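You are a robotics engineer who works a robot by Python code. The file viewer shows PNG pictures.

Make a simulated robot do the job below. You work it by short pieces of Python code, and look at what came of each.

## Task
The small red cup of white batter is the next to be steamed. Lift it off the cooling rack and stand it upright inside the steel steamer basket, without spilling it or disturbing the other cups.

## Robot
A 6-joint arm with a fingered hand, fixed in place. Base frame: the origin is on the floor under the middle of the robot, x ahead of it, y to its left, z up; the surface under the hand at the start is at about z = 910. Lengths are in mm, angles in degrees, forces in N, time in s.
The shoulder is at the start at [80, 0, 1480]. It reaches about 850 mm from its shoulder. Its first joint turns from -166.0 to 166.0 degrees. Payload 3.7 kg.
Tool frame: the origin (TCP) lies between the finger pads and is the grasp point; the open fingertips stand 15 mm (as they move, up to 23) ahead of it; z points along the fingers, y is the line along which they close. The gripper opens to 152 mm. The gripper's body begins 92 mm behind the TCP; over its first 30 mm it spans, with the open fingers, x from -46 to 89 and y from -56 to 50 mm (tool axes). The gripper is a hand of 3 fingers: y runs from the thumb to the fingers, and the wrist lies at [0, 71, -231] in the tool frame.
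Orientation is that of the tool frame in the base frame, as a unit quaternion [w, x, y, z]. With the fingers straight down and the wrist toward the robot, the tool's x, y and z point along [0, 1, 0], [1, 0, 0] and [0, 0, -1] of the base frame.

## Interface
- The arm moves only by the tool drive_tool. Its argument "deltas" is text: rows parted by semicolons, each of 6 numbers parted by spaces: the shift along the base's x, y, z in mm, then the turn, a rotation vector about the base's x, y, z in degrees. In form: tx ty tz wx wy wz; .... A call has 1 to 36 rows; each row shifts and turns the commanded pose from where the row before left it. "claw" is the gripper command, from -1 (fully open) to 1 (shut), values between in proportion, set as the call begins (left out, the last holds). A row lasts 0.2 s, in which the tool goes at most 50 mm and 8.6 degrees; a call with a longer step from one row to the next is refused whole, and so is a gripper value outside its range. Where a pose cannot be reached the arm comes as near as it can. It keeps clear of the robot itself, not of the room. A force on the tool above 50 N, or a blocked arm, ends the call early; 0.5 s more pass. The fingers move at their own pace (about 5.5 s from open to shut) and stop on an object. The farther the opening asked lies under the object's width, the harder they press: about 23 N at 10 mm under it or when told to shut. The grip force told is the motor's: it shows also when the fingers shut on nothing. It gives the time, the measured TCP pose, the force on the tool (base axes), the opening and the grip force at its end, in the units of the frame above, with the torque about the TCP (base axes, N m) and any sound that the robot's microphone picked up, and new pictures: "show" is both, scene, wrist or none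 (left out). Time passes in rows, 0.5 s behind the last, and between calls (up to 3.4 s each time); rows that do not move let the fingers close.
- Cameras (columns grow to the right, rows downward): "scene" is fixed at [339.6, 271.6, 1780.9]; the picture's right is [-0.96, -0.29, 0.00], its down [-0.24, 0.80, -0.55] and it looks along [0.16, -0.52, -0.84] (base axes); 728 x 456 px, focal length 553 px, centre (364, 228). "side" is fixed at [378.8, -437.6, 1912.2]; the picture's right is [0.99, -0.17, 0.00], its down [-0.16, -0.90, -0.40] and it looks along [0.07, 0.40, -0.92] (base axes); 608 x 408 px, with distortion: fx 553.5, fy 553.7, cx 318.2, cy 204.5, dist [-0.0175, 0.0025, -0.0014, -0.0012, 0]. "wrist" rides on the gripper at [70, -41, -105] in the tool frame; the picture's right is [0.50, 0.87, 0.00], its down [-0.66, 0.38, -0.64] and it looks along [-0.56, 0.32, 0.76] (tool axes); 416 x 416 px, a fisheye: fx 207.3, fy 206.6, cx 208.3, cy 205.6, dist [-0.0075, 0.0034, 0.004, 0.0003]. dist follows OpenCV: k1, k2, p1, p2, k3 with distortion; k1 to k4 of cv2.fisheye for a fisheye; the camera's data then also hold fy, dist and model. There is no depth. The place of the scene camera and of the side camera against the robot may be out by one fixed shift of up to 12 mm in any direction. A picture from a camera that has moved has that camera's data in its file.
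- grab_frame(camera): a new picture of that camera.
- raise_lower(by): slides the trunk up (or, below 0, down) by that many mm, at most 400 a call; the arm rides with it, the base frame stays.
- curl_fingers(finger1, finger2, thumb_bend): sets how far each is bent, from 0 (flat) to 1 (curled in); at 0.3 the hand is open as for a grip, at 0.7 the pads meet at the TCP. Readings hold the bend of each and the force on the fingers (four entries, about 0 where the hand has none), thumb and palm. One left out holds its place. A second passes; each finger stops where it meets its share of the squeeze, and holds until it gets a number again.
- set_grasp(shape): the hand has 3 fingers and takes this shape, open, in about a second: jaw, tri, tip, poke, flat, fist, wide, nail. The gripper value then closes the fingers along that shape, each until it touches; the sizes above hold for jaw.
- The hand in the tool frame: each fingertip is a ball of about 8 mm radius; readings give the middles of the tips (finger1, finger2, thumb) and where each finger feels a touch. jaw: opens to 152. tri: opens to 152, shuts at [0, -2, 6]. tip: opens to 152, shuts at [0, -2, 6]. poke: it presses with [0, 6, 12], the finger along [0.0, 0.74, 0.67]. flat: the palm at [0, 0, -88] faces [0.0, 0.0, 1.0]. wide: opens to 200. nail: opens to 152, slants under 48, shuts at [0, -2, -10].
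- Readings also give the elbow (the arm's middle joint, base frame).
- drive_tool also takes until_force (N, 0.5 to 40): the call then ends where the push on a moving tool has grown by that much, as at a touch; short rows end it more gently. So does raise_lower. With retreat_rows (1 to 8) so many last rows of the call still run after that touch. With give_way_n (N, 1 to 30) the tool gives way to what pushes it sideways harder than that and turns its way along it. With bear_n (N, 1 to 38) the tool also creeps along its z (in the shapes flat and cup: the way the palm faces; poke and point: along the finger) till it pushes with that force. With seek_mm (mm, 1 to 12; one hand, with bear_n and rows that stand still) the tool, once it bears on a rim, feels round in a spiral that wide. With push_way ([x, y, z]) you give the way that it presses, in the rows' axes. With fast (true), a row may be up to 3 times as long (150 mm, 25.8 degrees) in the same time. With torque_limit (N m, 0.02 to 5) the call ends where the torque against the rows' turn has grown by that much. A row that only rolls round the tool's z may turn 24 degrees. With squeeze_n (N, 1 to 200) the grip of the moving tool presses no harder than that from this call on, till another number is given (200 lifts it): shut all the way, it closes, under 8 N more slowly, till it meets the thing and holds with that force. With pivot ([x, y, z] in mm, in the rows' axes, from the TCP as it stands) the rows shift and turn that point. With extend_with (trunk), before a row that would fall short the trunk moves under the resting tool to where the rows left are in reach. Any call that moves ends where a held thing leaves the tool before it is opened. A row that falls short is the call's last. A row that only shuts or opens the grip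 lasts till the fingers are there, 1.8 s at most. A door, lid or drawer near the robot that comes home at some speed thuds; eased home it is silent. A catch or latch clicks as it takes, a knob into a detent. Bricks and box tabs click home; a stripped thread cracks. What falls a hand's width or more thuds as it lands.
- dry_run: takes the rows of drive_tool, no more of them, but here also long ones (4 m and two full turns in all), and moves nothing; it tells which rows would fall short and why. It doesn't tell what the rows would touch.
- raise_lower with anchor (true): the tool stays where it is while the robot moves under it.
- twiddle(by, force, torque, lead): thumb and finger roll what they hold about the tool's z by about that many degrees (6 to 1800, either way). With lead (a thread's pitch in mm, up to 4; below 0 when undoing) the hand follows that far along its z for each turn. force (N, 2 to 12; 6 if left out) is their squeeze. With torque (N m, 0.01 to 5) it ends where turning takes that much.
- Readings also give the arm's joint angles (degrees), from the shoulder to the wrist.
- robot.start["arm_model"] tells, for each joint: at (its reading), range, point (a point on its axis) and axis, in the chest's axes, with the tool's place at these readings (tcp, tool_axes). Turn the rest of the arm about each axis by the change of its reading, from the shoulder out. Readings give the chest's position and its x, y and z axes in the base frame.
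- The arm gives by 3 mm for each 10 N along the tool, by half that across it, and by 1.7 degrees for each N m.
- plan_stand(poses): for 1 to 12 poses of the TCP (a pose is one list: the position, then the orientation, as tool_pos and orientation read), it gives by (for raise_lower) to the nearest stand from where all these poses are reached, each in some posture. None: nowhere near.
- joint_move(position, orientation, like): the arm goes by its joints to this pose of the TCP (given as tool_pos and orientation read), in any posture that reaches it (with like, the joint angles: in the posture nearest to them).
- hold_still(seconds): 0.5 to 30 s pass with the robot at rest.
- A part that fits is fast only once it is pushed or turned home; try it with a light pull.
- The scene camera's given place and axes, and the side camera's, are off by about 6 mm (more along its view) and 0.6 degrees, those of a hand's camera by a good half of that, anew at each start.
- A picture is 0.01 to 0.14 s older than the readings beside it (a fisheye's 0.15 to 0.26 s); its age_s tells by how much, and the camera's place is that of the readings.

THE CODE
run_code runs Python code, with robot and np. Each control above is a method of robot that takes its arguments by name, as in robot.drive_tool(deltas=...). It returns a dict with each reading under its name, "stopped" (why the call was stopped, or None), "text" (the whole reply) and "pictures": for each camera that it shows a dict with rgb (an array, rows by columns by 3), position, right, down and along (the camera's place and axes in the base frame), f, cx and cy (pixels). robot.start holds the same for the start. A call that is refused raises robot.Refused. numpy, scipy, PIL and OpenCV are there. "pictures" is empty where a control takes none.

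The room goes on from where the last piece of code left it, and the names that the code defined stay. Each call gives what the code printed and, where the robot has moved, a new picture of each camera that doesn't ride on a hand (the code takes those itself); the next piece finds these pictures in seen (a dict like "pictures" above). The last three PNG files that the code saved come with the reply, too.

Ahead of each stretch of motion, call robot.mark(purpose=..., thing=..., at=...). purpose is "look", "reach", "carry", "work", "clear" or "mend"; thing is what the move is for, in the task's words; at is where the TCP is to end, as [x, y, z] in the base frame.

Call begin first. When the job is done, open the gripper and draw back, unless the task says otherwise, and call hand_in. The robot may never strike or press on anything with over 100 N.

Request:
begin()

```text
The code runs in /workdir/runs/start0.
time: 0.0
tool_pos: [279.4, -531.0, 1171.1]
orientation: [0.001, 0.706, 0.708, -0.001]
ft_force: [0.0, 0.2, 0.1]
ft_torque: [0.02, -0.01, 0.0]
finger_gap: 151.8
grasp_force: 0.0
shape: jaw
bend: [0.3, 0.3, 0.3]
finger forces: [0.0, 0.0, 0.0, 0.0, 0.1, 0.0]
fingertips: [[73.2, 42.1, 5.7], [-72.7, 41.3, 5.3], [0.3, -84.0, 5.6]]
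joint angles: [63.1, 68.9, 0.0, 31.8, -39.4, -115.2, -75.8]
elbow: [230.4, -295.4, 1388.4]
trunk travel left (down, up): [-840.0, 0.0]
chest position: [0.8, -0.1, 1479.9]
chest axes: [[1.0, 0.0, 0.0], [0.0, 1.0, 0.0002], [0.0, -0.0002, 1.0]]
at 0 s; pictures: scene, side
```

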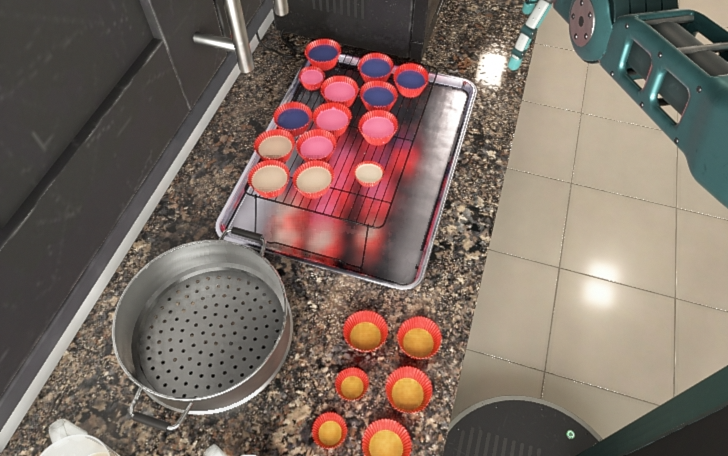

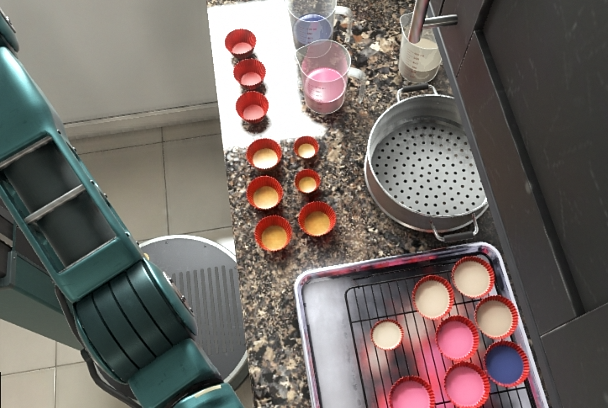

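```python
from PIL import Image
import cv2
print(robot.start.keys())
print(robot.start['text'])
print(robot.start['arm_model'])
P={}
for c in ['scene','side','wrist']:
    r=robot.grab_frame(camera=c)
    p=r['pictures'][c]; P[c]=p
    print(c,{k:v for k,v in p.items() if k!='rgb'})
    im=Image.fromarray(p['rgb']); im.resize((im.width*2,im.height*2),Image.LANCZOS).save(c+'.png')
```

```text
dict_keys(['stopped', 'text', 'time', 'tool_pos', 'orientation', 'ft_force', 'ft_torque', 'finger_gap', 'grasp_force', 'shape', 'bend', 'finger forces', 'fingertips', 'joint angles', 'elbow', 'trunk travel left (down, up)', 'chest position', 'chest axes', 'pictures', 'arm_model'])
time: 0.0
tool_pos: [279.4, -531.0, 1171.1]
orientation: [0.001, 0.706, 0.708, -0.001]
ft_force: [0.0, 0.2, 0.1]
ft_torque: [0.02, -0.01, 0.0]
finger_gap: 151.8
grasp_force: 0.0
shape: jaw
bend: [0.3, 0.3, 0.3]
finger forces: [0.0, 0.0, 0.0, 0.0, 0.1, 0.0]
fingertips: [[73.2, 42.1, 5.7], [-72.7, 41.3, 5.3], [0.3, -84.0, 5.6]]
joint angles: [63.1, 68.9, 0.0, 31.8, -39.4, -115.2, -75.8]
elbow: [230.4, -295.4, 1388.4]
trunk travel left (down, up): [-840.0, 0.0]
chest position: [0.8, -0.1, 1479.9]
chest axes: [[1.0, 0.0, 0.0], [0.0, 1.0, 0.0002], [0.0, -0.0002, 1.0]]
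{'at': [63.06, 68.89, 0.0, 31.77, -39.35, -115.17, -75.77], 'range': [[-164.0, 164.0], [-66.0, 124.0], [0.0, 0.0], [2.0, 147.0], [-164.0, 164.0], [-115.0, 55.0], [-172.0, 172.0]], 'point': [[80.0, 0.3, 98.3], [80.0, 0.3, 0.1], [123.3, -84.9, -36.8], [229.9, -294.8, -90.1], [270.2, -374.0, -109.0], [349.4, -529.9, -76.1], [304.4, -530.1, -129.7]], 'axis': [[0.0, -0.0002, -1.0], [-0.8915, -0.453, 0.0001], [0.0, 0.0, 0.0], [-0.8915, -0.453, 0.0001], [0.4452, -0.8761, 0.1852], [-0.7425, -0.2456, 0.6231], [-0.6422, -0.003, -0.7665]], 'slides': [False, False, False, False, False, False, False], 'tcp': [278.8, -530.6, -306.7], 'tool_axes': [[-0.0018, 1.0, -0.0025], [1.0, 0.0018, 0.0007], [0.0007, -0.0024, -1.0]]}
scene {'position': array([ 339.6,  271.6, 1780.9]), 'right': array([-0.9563, -0.2924,  0.    ]), 'down': array([-0.2445,  0.7997, -0.5484]), 'along': array([ 0.1604, -0.5245, -0.8362]), 'f': 553.4, 'cx': 364.0, 'cy': 228.0, 'age_s': 0.116}
side {'position': array([ 378.8, -437.6, 1912.2]), 'right': array([ 0.9854, -0.1701,  0.    ]), 'down': array([-0.1557, -0.9023, -0.402 ]), 'along': array([ 0.0684,  0.3961, -0.9156]), 'f': 553.5, 'cx': 318.2, 'cy': 204.5, 'fy': 553.7, 'dist': array([-0.0175,  0.0025, -0.0014, -0.0012,  0.    ]), 'model': 'radial', 'age_s': 0.051}
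wrist {'position': array([ 236.8, -460. , 1277.5]), 'right': array([8.652e-01, 5.013e-01, 6.000e-04]), 'down': array([ 0.3828, -0.6615,  0.645 ]), 'along': array([ 0.3237, -0.5578, -0.7642]), 'f': 207.3, 'cx': 208.3, 'cy': 205.6, 'fy': 206.6, 'dist': array([-0.0075,  0.0034,  0.004 ,  0.0003]), 'model': 'fisheye', 'age_s': 0.189}
at 0 s; pictures: scene.png, side.png, wrist.png
```

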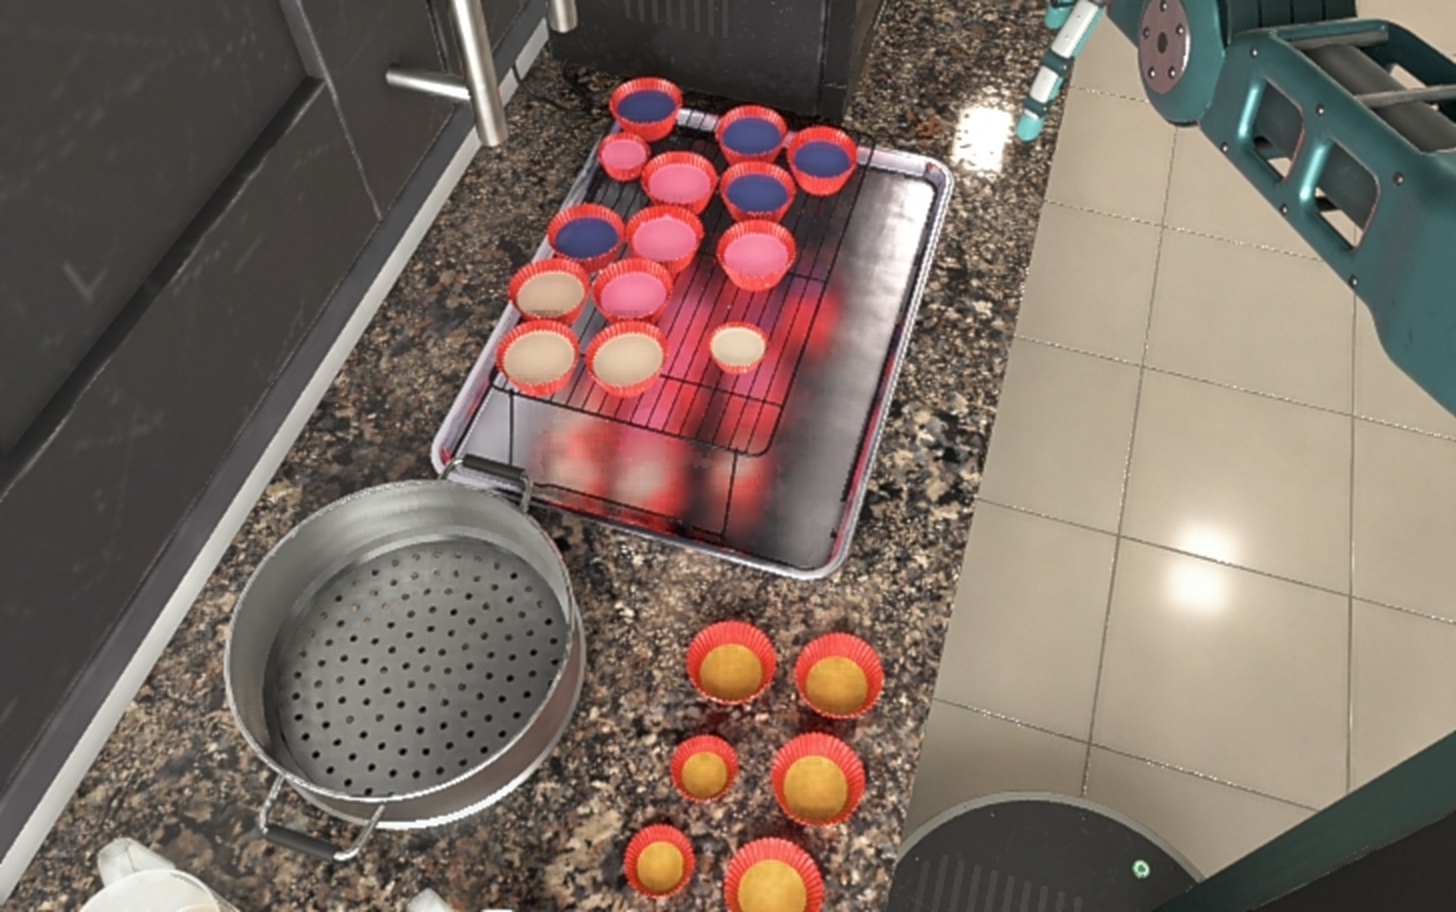

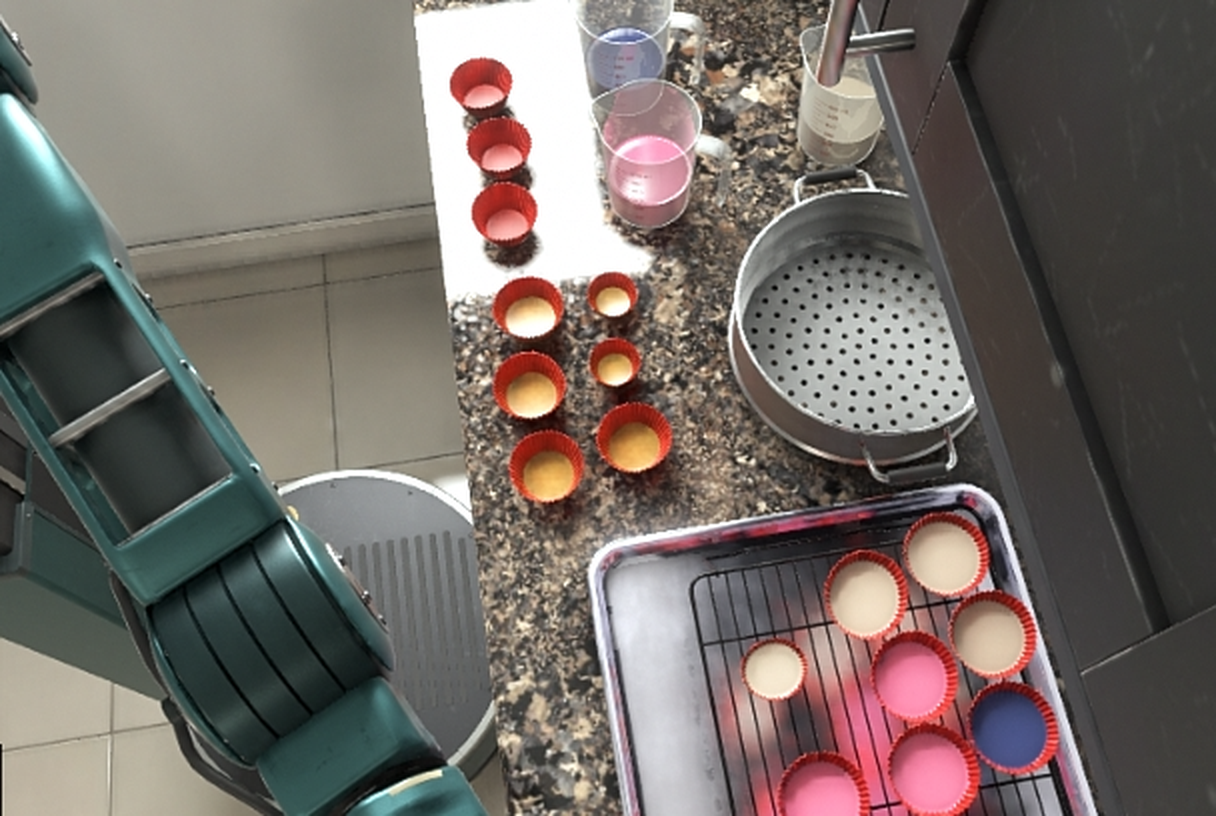

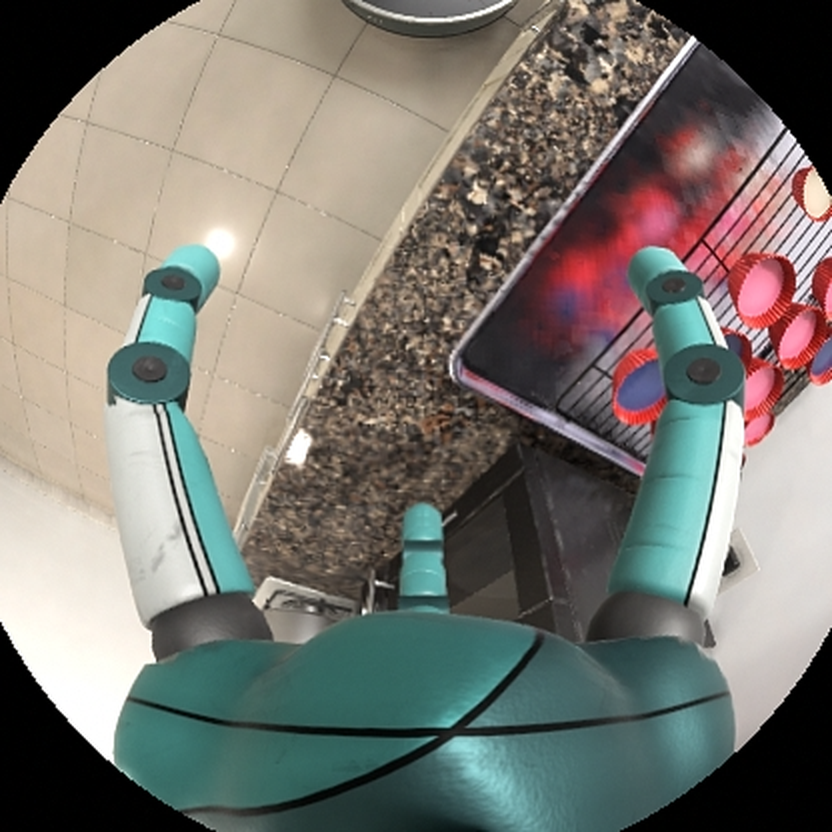

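```python
def ray(p,u,v):
    K=np.array([[p['f'],0,p['cx']],[0,p.get('fy',p['f']),p['cy']],[0,0,1.]])
    pt=np.array([[[u,v]]],float)
    if p.get('model')=='fisheye':
        x,y=cv2.fisheye.undistortPoints(pt,K,np.array(p['dist'],float))[0,0]
    elif 'dist' in p:
        x,y=cv2.undistortPoints(pt,K,np.array(p['dist'],float))[0,0]
    else:
        x,y=(u-p['cx'])/p['f'],(v-p['cy'])/p['f']
    d=x*p['right']+y*p['down']+p['along']
    return np.array(p['position'],float),d/np.linalg.norm(d)
def proj(p,X):
    X=np.atleast_2d(np.array(X,float))-p['position']
    c=np.stack([X@p['right'],X@p['down'],X@p['along']],1)
    K=np.array([[p['f'],0,p['cx']],[0,p.get('fy',p['f']),p['cy']],[0,0,1.]])
    if p.get('model')=='fisheye':
        r=np.hypot(c[:,0],c[:,1]);th=np.arctan2(r,c[:,2]);k=p['dist']
        td=th*(1+k[0]*th**2+k[1]*th**4+k[2]*th**6+k[3]*th**8)
        return np.stack([K[0,0]*td*c[:,0]/r+K[0,2],K[1,1]*td*c[:,1]/r+K[1,2]],1)
    d=np.array(p.get('dist',np.zeros(5)),float)
    return cv2.projectPoints(c.reshape(-1,1,3),np.zeros(3),np.zeros(3),K,d)[0].reshape(-1,2)
def onz(p,u,v,z):
    o,d=ray(p,u,v); return o+d*(z-o[2])/d[2]
def tri(obs):
    A=np.zeros((3,3));b=np.zeros(3);R=[]
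    for p,u,v in obs:
        o,d=ray(p,u,v);M=np.eye(3)-np.outer(d,d);A+=M;b+=M@o;R.append((o,M))
    X=np.linalg.solve(A,b)
    return X.round(1),[round(float(np.linalg.norm(M@(X-o))),1) for o,M in R]
from PIL import ImageDraw
def crop(p,box,s,name,pts=None,grid=10):
    im=Image.fromarray(p['rgb']).crop(box).resize(((box[2]-box[0])*s,(box[3]-box[1])*s),Image.BICUBIC)
    d=ImageDraw.Draw(im)
    for x in range((box[0]//grid+1)*grid,box[2],grid):
        X=(x+.5-box[0])*s;d.line([X,0,X,8],fill='yellow');d.text((X+2,8),str(x),fill='yellow')
    for y in range((box[1]//grid+1)*grid,box[3],grid):
        Y=(y+.5-box[1])*s;d.line([0,Y,8,Y],fill='yellow');d.text((10,Y-5),str(y),fill='yellow')
    if pts is not None:
        for u,v in pts:
            X=(u+.5-box[0])*s;Y=(v+.5-box[1])*s;d.ellipse([X-1.5,Y-1.5,X+1.5,Y+1.5],fill=(0,255,0))
    im.save(name)
crop(P['scene'],(320,130,420,240),9,'a.png')
crop(P['side'],(335,275,435,385),9,'b.png')
crop(P['wrist'],(340,60,416,170),9,'c.png')
print(tri([(P['scene'],368.5,173),(P['side'],386.5,334.5)]))
```

```text
(array([ 508.2, -298.4, 1046.2]), [2.3, 2.3])
at 0 s; pictures: a.png, b.png, c.png
```

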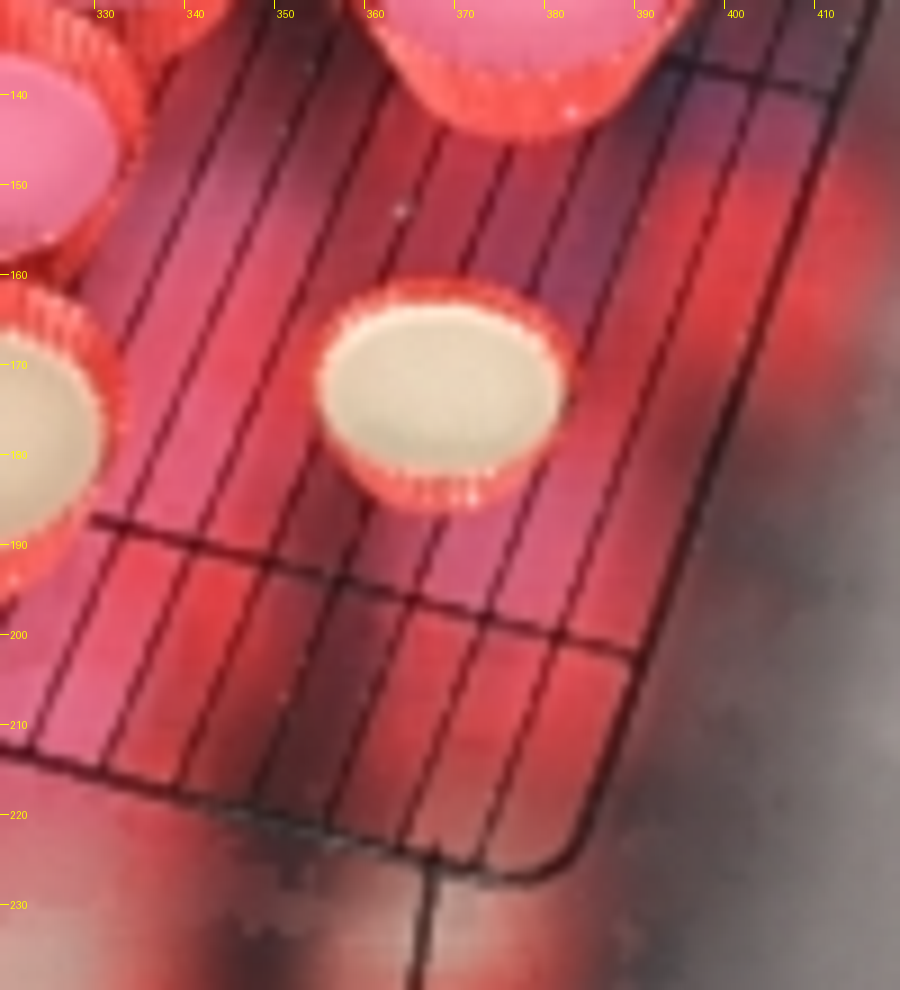

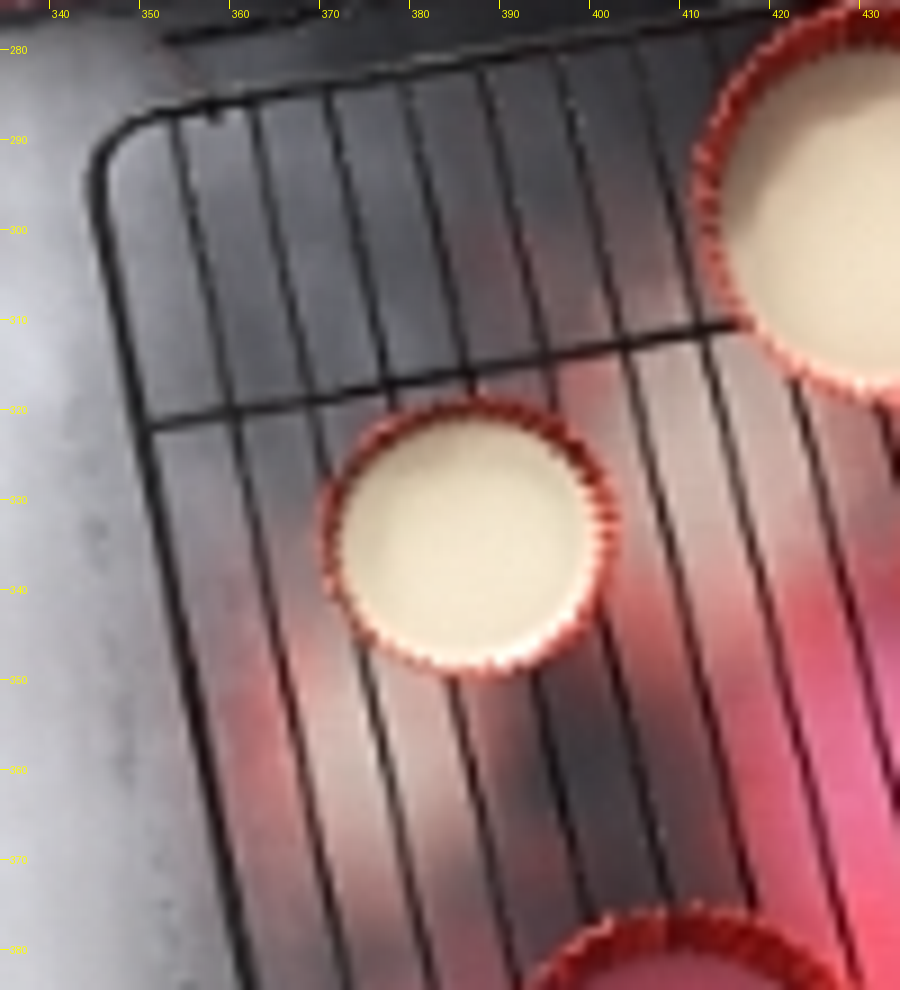

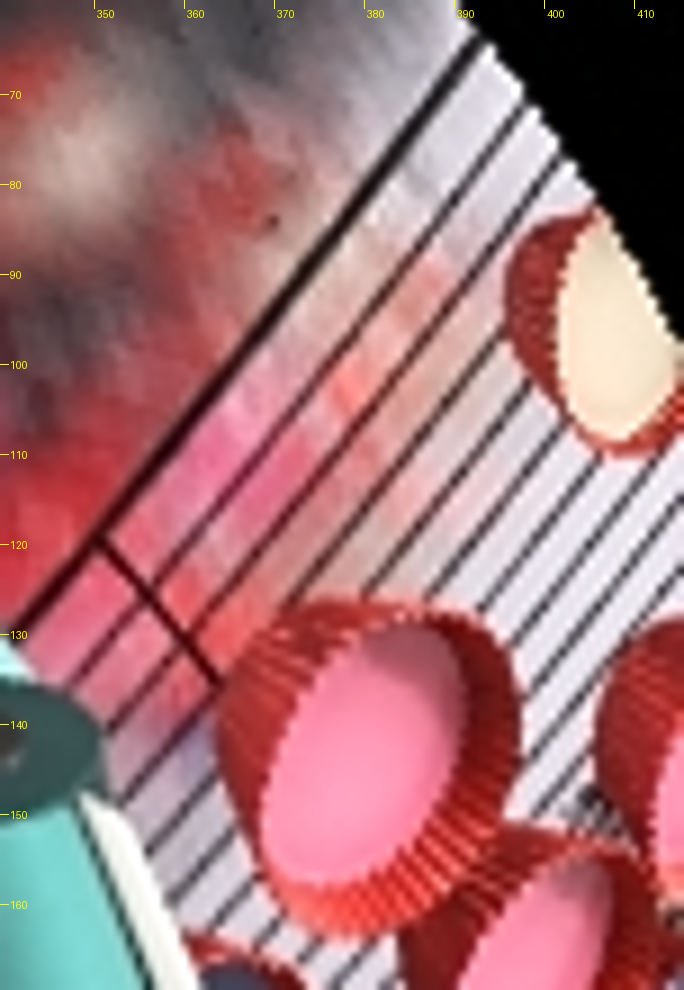

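```python
S,D,W=P['scene'],P['side'],P['wrist']
print('rack crossbar1 end',tri([(S,390.5,202.5),(D,350.5,322.3)]))
print('rack leg top',tri([(S,367.7,225),(D,358.2,286.5)]))
print('rack crossbar2 end',tri([(S,412.3,140.8),(W,350.6,119)]))
print('cup rim',tri([(S,368.5,171.5),(D,386.7,334)]))
print('cup batter',tri([(S,368.5,173.3),(D,386.6,335),(W,408.5,95.5)]))
for n,a,b in [('w1',(313,177),(433,297)),('w2',(269,177),(473,277)),('w3',(274,144),(497,317)),('p1',(316,144),(457,338)),('p2',(378,125),(412,398))]:
    print(n,tri([(S,*a),(D,*b)]))
crop(S,(100,215,310,440),5,'a.png')
crop(D,(350,70,510,255),6,'b.png')
crop(S,(150,0,330,130),6,'c.png')
```

```text
rack crossbar1 end (array([ 459.2, -265.8, 1023.5]), [2.0, 2.0])
rack leg top (array([ 482.8, -210.3, 1024.5]), [2.2, 2.2])
rack crossbar2 end (array([ 449.7, -405.8, 1021.6]), [8.2, 8.2])
cup rim (array([ 508.2, -298.4, 1050.3]), [2.2, 2.2])
cup batter (array([ 505.5, -297.6, 1035.4]), [6.9, 6.6, 11.0])
w1 (array([ 591.9, -255.4, 1056.3]), [2.2, 2.2])
w2 (array([ 663. , -234.8, 1055.4]), [2.7, 2.7])
w3 (array([ 681.5, -303.8, 1057.4]), [2.5, 2.5])
p1 (array([ 611.3, -324.3, 1058.3]), [2.4, 2.4])
p2 (array([ 521.7, -397.3, 1059.9]), [3.5, 3.5])
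at 0 s; pictures: a.png, b.png, c.png
```

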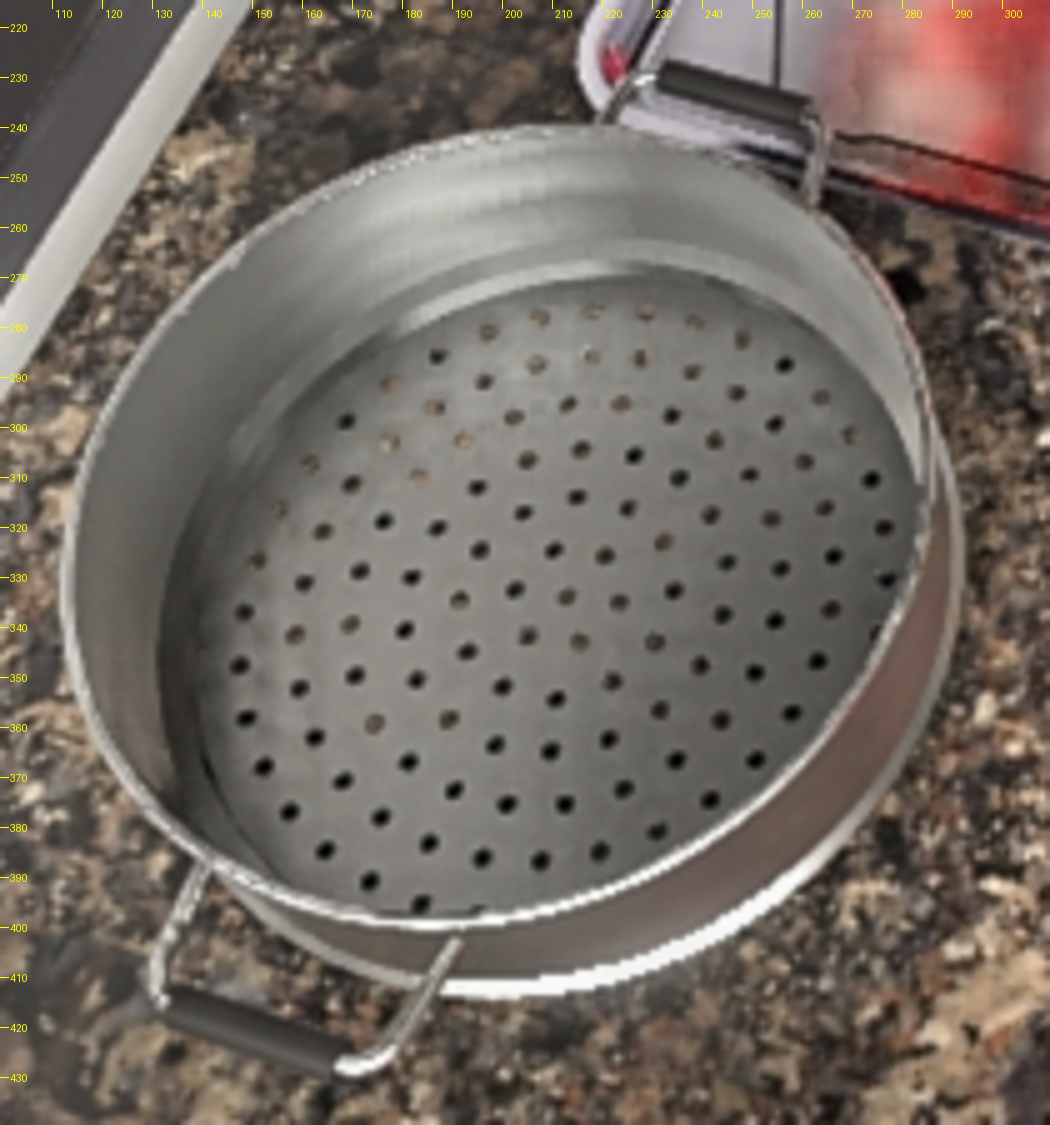

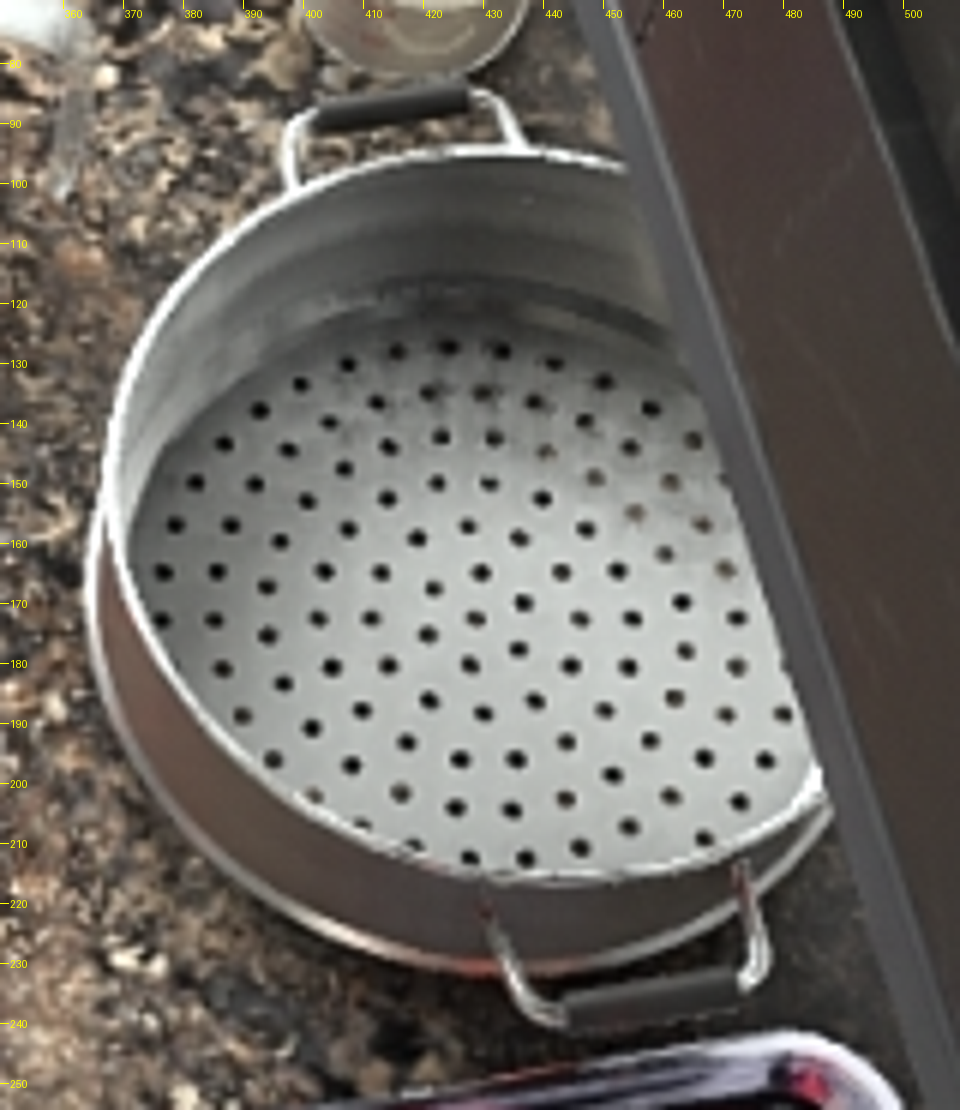

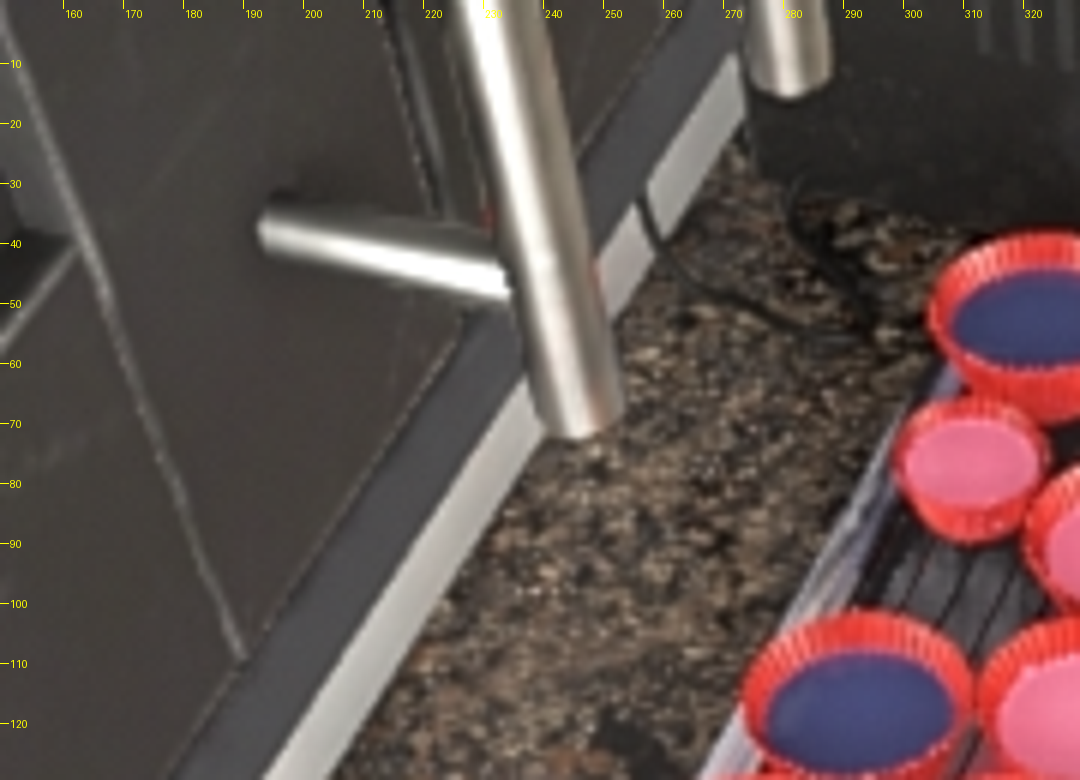

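```python
print('steamer floor centre',tri([(S,213,333.8),(D,428.8,172.5)]))
print('handle far',tri([(S,246,233),(D,458,236)]),'near',tri([(S,150,421),(D,414.5,87.5)]))
from scipy.optimize import least_squares
sp=[(113,330),(120,295),(147,266),(180,246),(215,240),(250,249),(275,272),(285,305),(280,335),(255,372),(220,394),(185,399.5),(150,391),(125,369)]
dp=[(368,150),(373,127),(388,108),(410,97),(430,94.5),(450,96.5),(370,165),(380,185),(400,203),(420,212.5),(445,216),(470,210),(485,199)]
def fit(obs,x0):
    def f(x):
        return [np.hypot(*(onz(p,u,v,x[2])[:2]-x[:2]))-x[3] for p,u,v in obs]
    r=least_squares(f,x0);return r.x.round(1),np.round(r.fun,1)
print(fit([(S,*a) for a in sp]+[(D,*a) for a in dp],[660,0,1000,120]))
print('door gap bottom',tri([(S,190,111),(D,541,336)]))
def plane(p,a,b):
    o,d=ray(p,*a);_,e=ray(p,*b);n=np.cross(d,e);n/=np.linalg.norm(n);return n,n@o
def line(p1,p2,ys=(-300,0,200)):
    for y in ys:
        print(np.linalg.solve(np.array([p1[0],p2[0],[0,1,0]]),[p1[1],p2[1],y]).round(0))
line(plane(S,(228,52),(178,129)),plane(D,(455,76),(541,336)))
line(plane(S,(237,63),(193,129)),plane(D,(446,71),(502,250)))
crop(S,(0,0,300,456),3,'a.png',grid=20)
crop(D,(380,0,608,408),3,'b.png',grid=20)
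print('yellow',tri([(S,352,386),(D,307.5,184.5)]),tri([(S,418,343),(D,274,237)]))
```

```text
steamer floor centre (array([675.1,  11.8, 943. ]), [1.8, 1.8])
handle far (array([ 674.8, -147.2, 1006.9]), [1.9, 1.9]) near (array([ 676.7,  171.4, 1004. ]), [0.6, 0.6])
(array([ 674.2,   13.2, 1025.1,  125.9]), array([-1.6,  2.4, -2. ,  0.7,  1.8,  1.3,  0.8,  0.8,  1.5,  2.6,  3.4,
        1.7, -0.1, -1.9, -2.7, -2. , -0.7, -0.2, -0.4,  1. , -2.2, -1.8,
       -1.6, -0.1,  1.1,  0.3, -2.3]))
door gap bottom (array([ 794.7, -327.9, 1059. ]), [50.7, 50.7])
[ 570. -300. 1461.]
[ 573.    0. 1453.]
[ 575.  200. 1447.]
[ 576. -300. 1425.]
[ 575.    0. 1433.]
[ 575.  200. 1438.]
yellow (array([435.8,  27. , 942.6]), [2.2, 2.2]) (array([356.4, -69.5, 942.8]), [2.4, 2.4])
at 0 s; pictures: a.png, b.png
```

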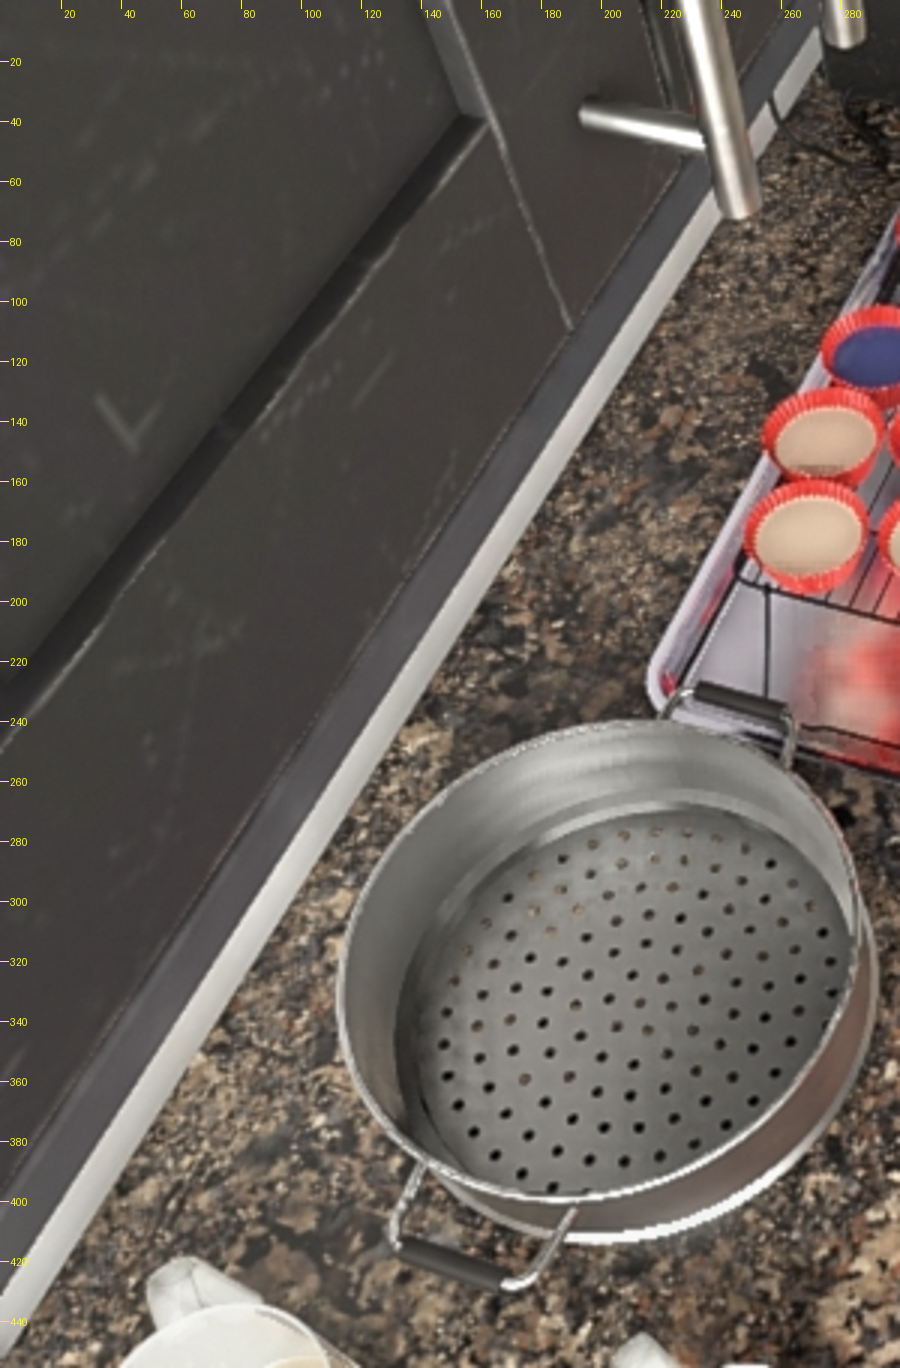

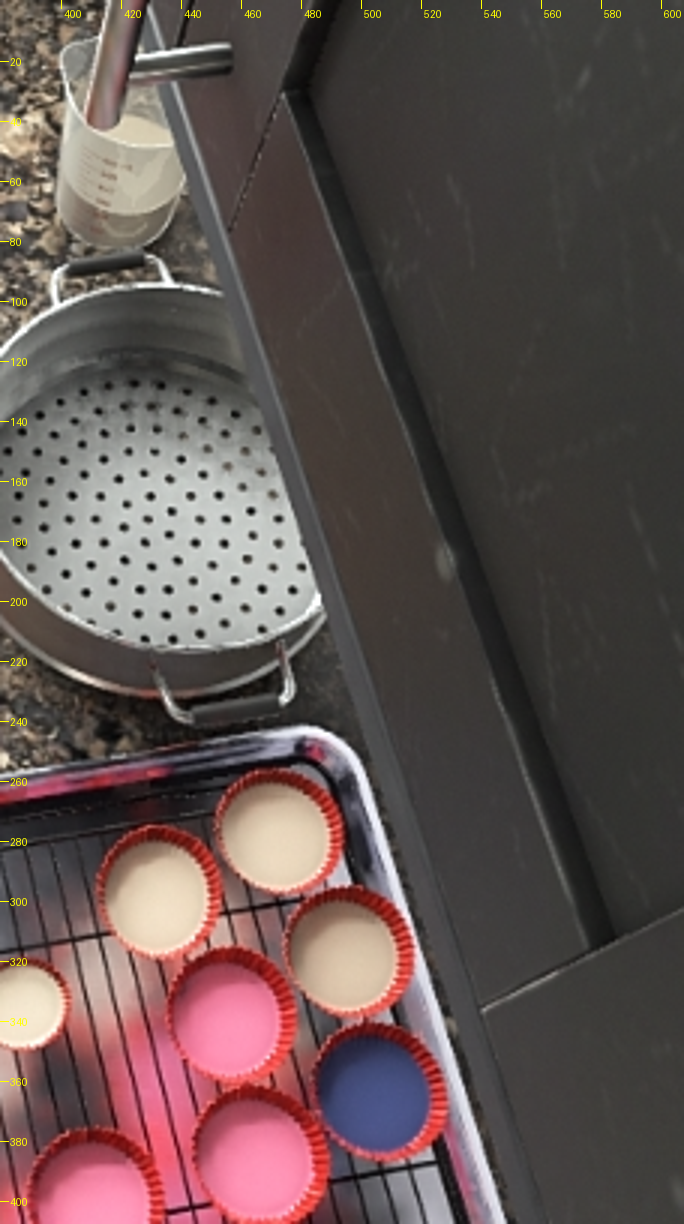

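```python
from scipy.spatial.transform import Rotation as Rot
def Rq(q): return Rot.from_quat([q[1],q[2],q[3],q[0]])
def qR(R): q=R.as_quat(); return [q[3],q[0],q[1],q[2]]
R0=Rot.from_matrix(np.array([[0,1,0],[1,0,0],[0,0,-1]]).T)
def Ryaw(a): return Rot.from_euler('z',a,degrees=True)*R0
AM=robot.start['arm_model']
def fk(q):
    T=np.eye(4);pts=[]
    for i in range(7):
        pt=np.array(AM['point'][i]);pts.append(T[:3,:3]@pt+T[:3,3])
        if i==2: continue
        R=Rot.from_rotvec(np.array(AM['axis'][i])*np.radians(q[i]-AM['at'][i])).as_matrix()
        M=np.eye(4);M[:3,:3]=R;M[:3,3]=pt-R@pt;T=T@M
    return T[:3,:3]@AM['tcp']+T[:3,3],T[:3,:3]@np.array(AM['tool_axes']).T,np.array(pts)
def ik(p,R,q0,cz=1480):
    def f(q):
        a,b,_=fk(q);return np.r_[a+[0.8,0,cz]-p,300*(Rot.from_matrix(b)*R.inv()).as_rotvec(),q[2]]
    r=least_squares(f,q0);return r.x,np.linalg.norm(r.fun)
def fmt(rows): return '; '.join(' '.join('%.2f'%v for v in r) for r in rows)
p0=np.array(robot.start['tool_pos'])
for yaw in (132,-108):
    q=np.array(AM['at']);print('yaw',yaw)
    p1=np.array([505,-298,1115.])
    for s in np.linspace(0,1,9):
        q,e=ik(p0+(p1-p0)*s,Ryaw(yaw*s),q);print(q.round(0),round(e,1),(fk(q)[2][[3,5]]+[0,0,1480]).round(0).tolist())
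    rows=[np.r_[(p1-p0)/20,0,0,yaw/20]]*20+[[0,0,-75,0,0,0],[0,0,45,0,0,0],[40,180,0,0,0,0],[115,130,-10,0,0,0],[0,0,-120,0,0,0]]
    print(robot.dry_run(deltas=fmt(rows))['text'])
Rs=Rq(robot.start['orientation'])
tip=p0+Rs.apply(robot.start['fingertips'][0]);print(tip,proj(S,tip))
crop(S,(490,0,570,90),9,'a.png',pts=proj(S,p0+Rs.apply(robot.start['fingertips'])))
crop(W,(0,0,416,416),3,'b.png',pts=proj(W,p0+Rs.apply(robot.start['fingertips'])),grid=20)
```

```text
yaw 132
[  63.   69.   -0.   30.  -39. -114.  -75.] 0.0 [[230.0, -296.0, 1393.0], [349.0, -531.0, 1402.0]]
[  59.   58.    0.   53.  -44. -116.  -93.] 0.0 [[241.0, -263.0, 1331.0], [375.0, -482.0, 1395.0]]
[  54.   52.   -0.   67.  -44. -113. -107.] 0.0 [[249.0, -234.0, 1295.0], [394.0, -434.0, 1388.0]]
[  50.   46.   -0.   76.  -42. -109. -118.] 0.0 [[255.0, -207.0, 1270.0], [409.0, -390.0, 1381.0]]
[  46.   42.   -0.   83.  -38. -104. -129.] 0.0 [[257.0, -182.0, 1250.0], [420.0, -350.0, 1374.0]]
[  42.   39.    0.   89.  -32. -100. -138.] 0.0 [[259.0, -161.0, 1236.0], [429.0, -315.0, 1367.0]]
[  39.   36.    0.   92.  -26.  -96. -148.] 0.0 [[259.0, -144.0, 1226.0], [437.0, -286.0, 1360.0]]
[  36.   35.    0.   93.  -18.  -92. -158.] 0.0 [[261.0, -130.0, 1219.0], [446.0, -263.0, 1353.0]]
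[  33.   34.   -0.   93.  -10.  -88. -168.] 0.0 [[264.0, -120.0, 1217.0], [457.0, -245.0, 1346.0]]
would fall short: row 1, 2, 3, 25 (row 1: joint 5 at its end (1 is at the shoulder); short by 9.0 mm and 3.0 degrees; the last pose is in reach with the trunk moved by -150.0 mm; with extend_with the robot looks for a place from which the rows are in reach)
fingertips at the last pose, as now bent (base frame): [[578.0, -5.0, 951.0], [686.0, 93.0, 951.0], [716.0, -49.0, 951.0]]
yaw -108
[  63.   69.   -0.   30.  -39. -114.  -75.] 0.0 [[230.0, -296.0, 1393.0], [349.0, -531.0, 1402.0]]
[  60.   70.    0.   27.  -34. -122.  -59.] 0.0 [[245.0, -289.0, 1397.0], [376.0, -518.0, 1395.0]]
[  58.   70.    0.   25.  -25. -128.  -41.] 0.0 [[257.0, -282.0, 1398.0], [398.0, -505.0, 1388.0]]
[  55.   69.   -0.   27.  -13. -134.  -21.] 0.0 [[267.0, -272.0, 1388.0], [417.0, -490.0, 1381.0]]
[  53.   66.    0.   33.    1. -138.    1.] 0.0 [[275.0, -260.0, 1371.0], [433.0, -472.0, 1374.0]]
[  51.   62.   -0.   39.   16. -139.   25.] 0.0 [[280.0, -246.0, 1351.0], [447.0, -451.0, 1367.0]]
[  48.   58.   -0.   46.   30. -136.   48.] 0.0 [[285.0, -230.0, 1329.0], [459.0, -426.0, 1360.0]]
[  46.   54.   -0.   53.   39. -129.   68.] 0.0 [[288.0, -212.0, 1309.0], [471.0, -398.0, 1353.0]]
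[  42.   50.   -0.   59.   43. -121.   85.] 0.0 [[291.0, -192.0, 1290.0], [482.0, -365.0, 1346.0]]
would fall short: row 1, 2, 5, 6, 7, 8, 9, 10, 11, 12, 13, 14, 15, 16, 17, 18, 19, 20, 21, 22, 23, 24, 25 (row 1: joint 5 at its end (1 is at the shoulder); short by 9.0 mm and 3.0 degrees; the last pose is in reach with the trunk moved by -100.0 mm; with extend_with the robot looks for a place from which the rows are in reach)
fingertips at the last pose, as now bent (base frame): [[716.0, -49.0, 951.0], [577.0, -4.0, 951.0], [686.0, 93.0, 951.0]]
[ 321.29278305 -457.69761589 1165.19278305] [[506.77083608  78.83441282]]
at 0 s; pictures: scene, side, a.png, b.png
```

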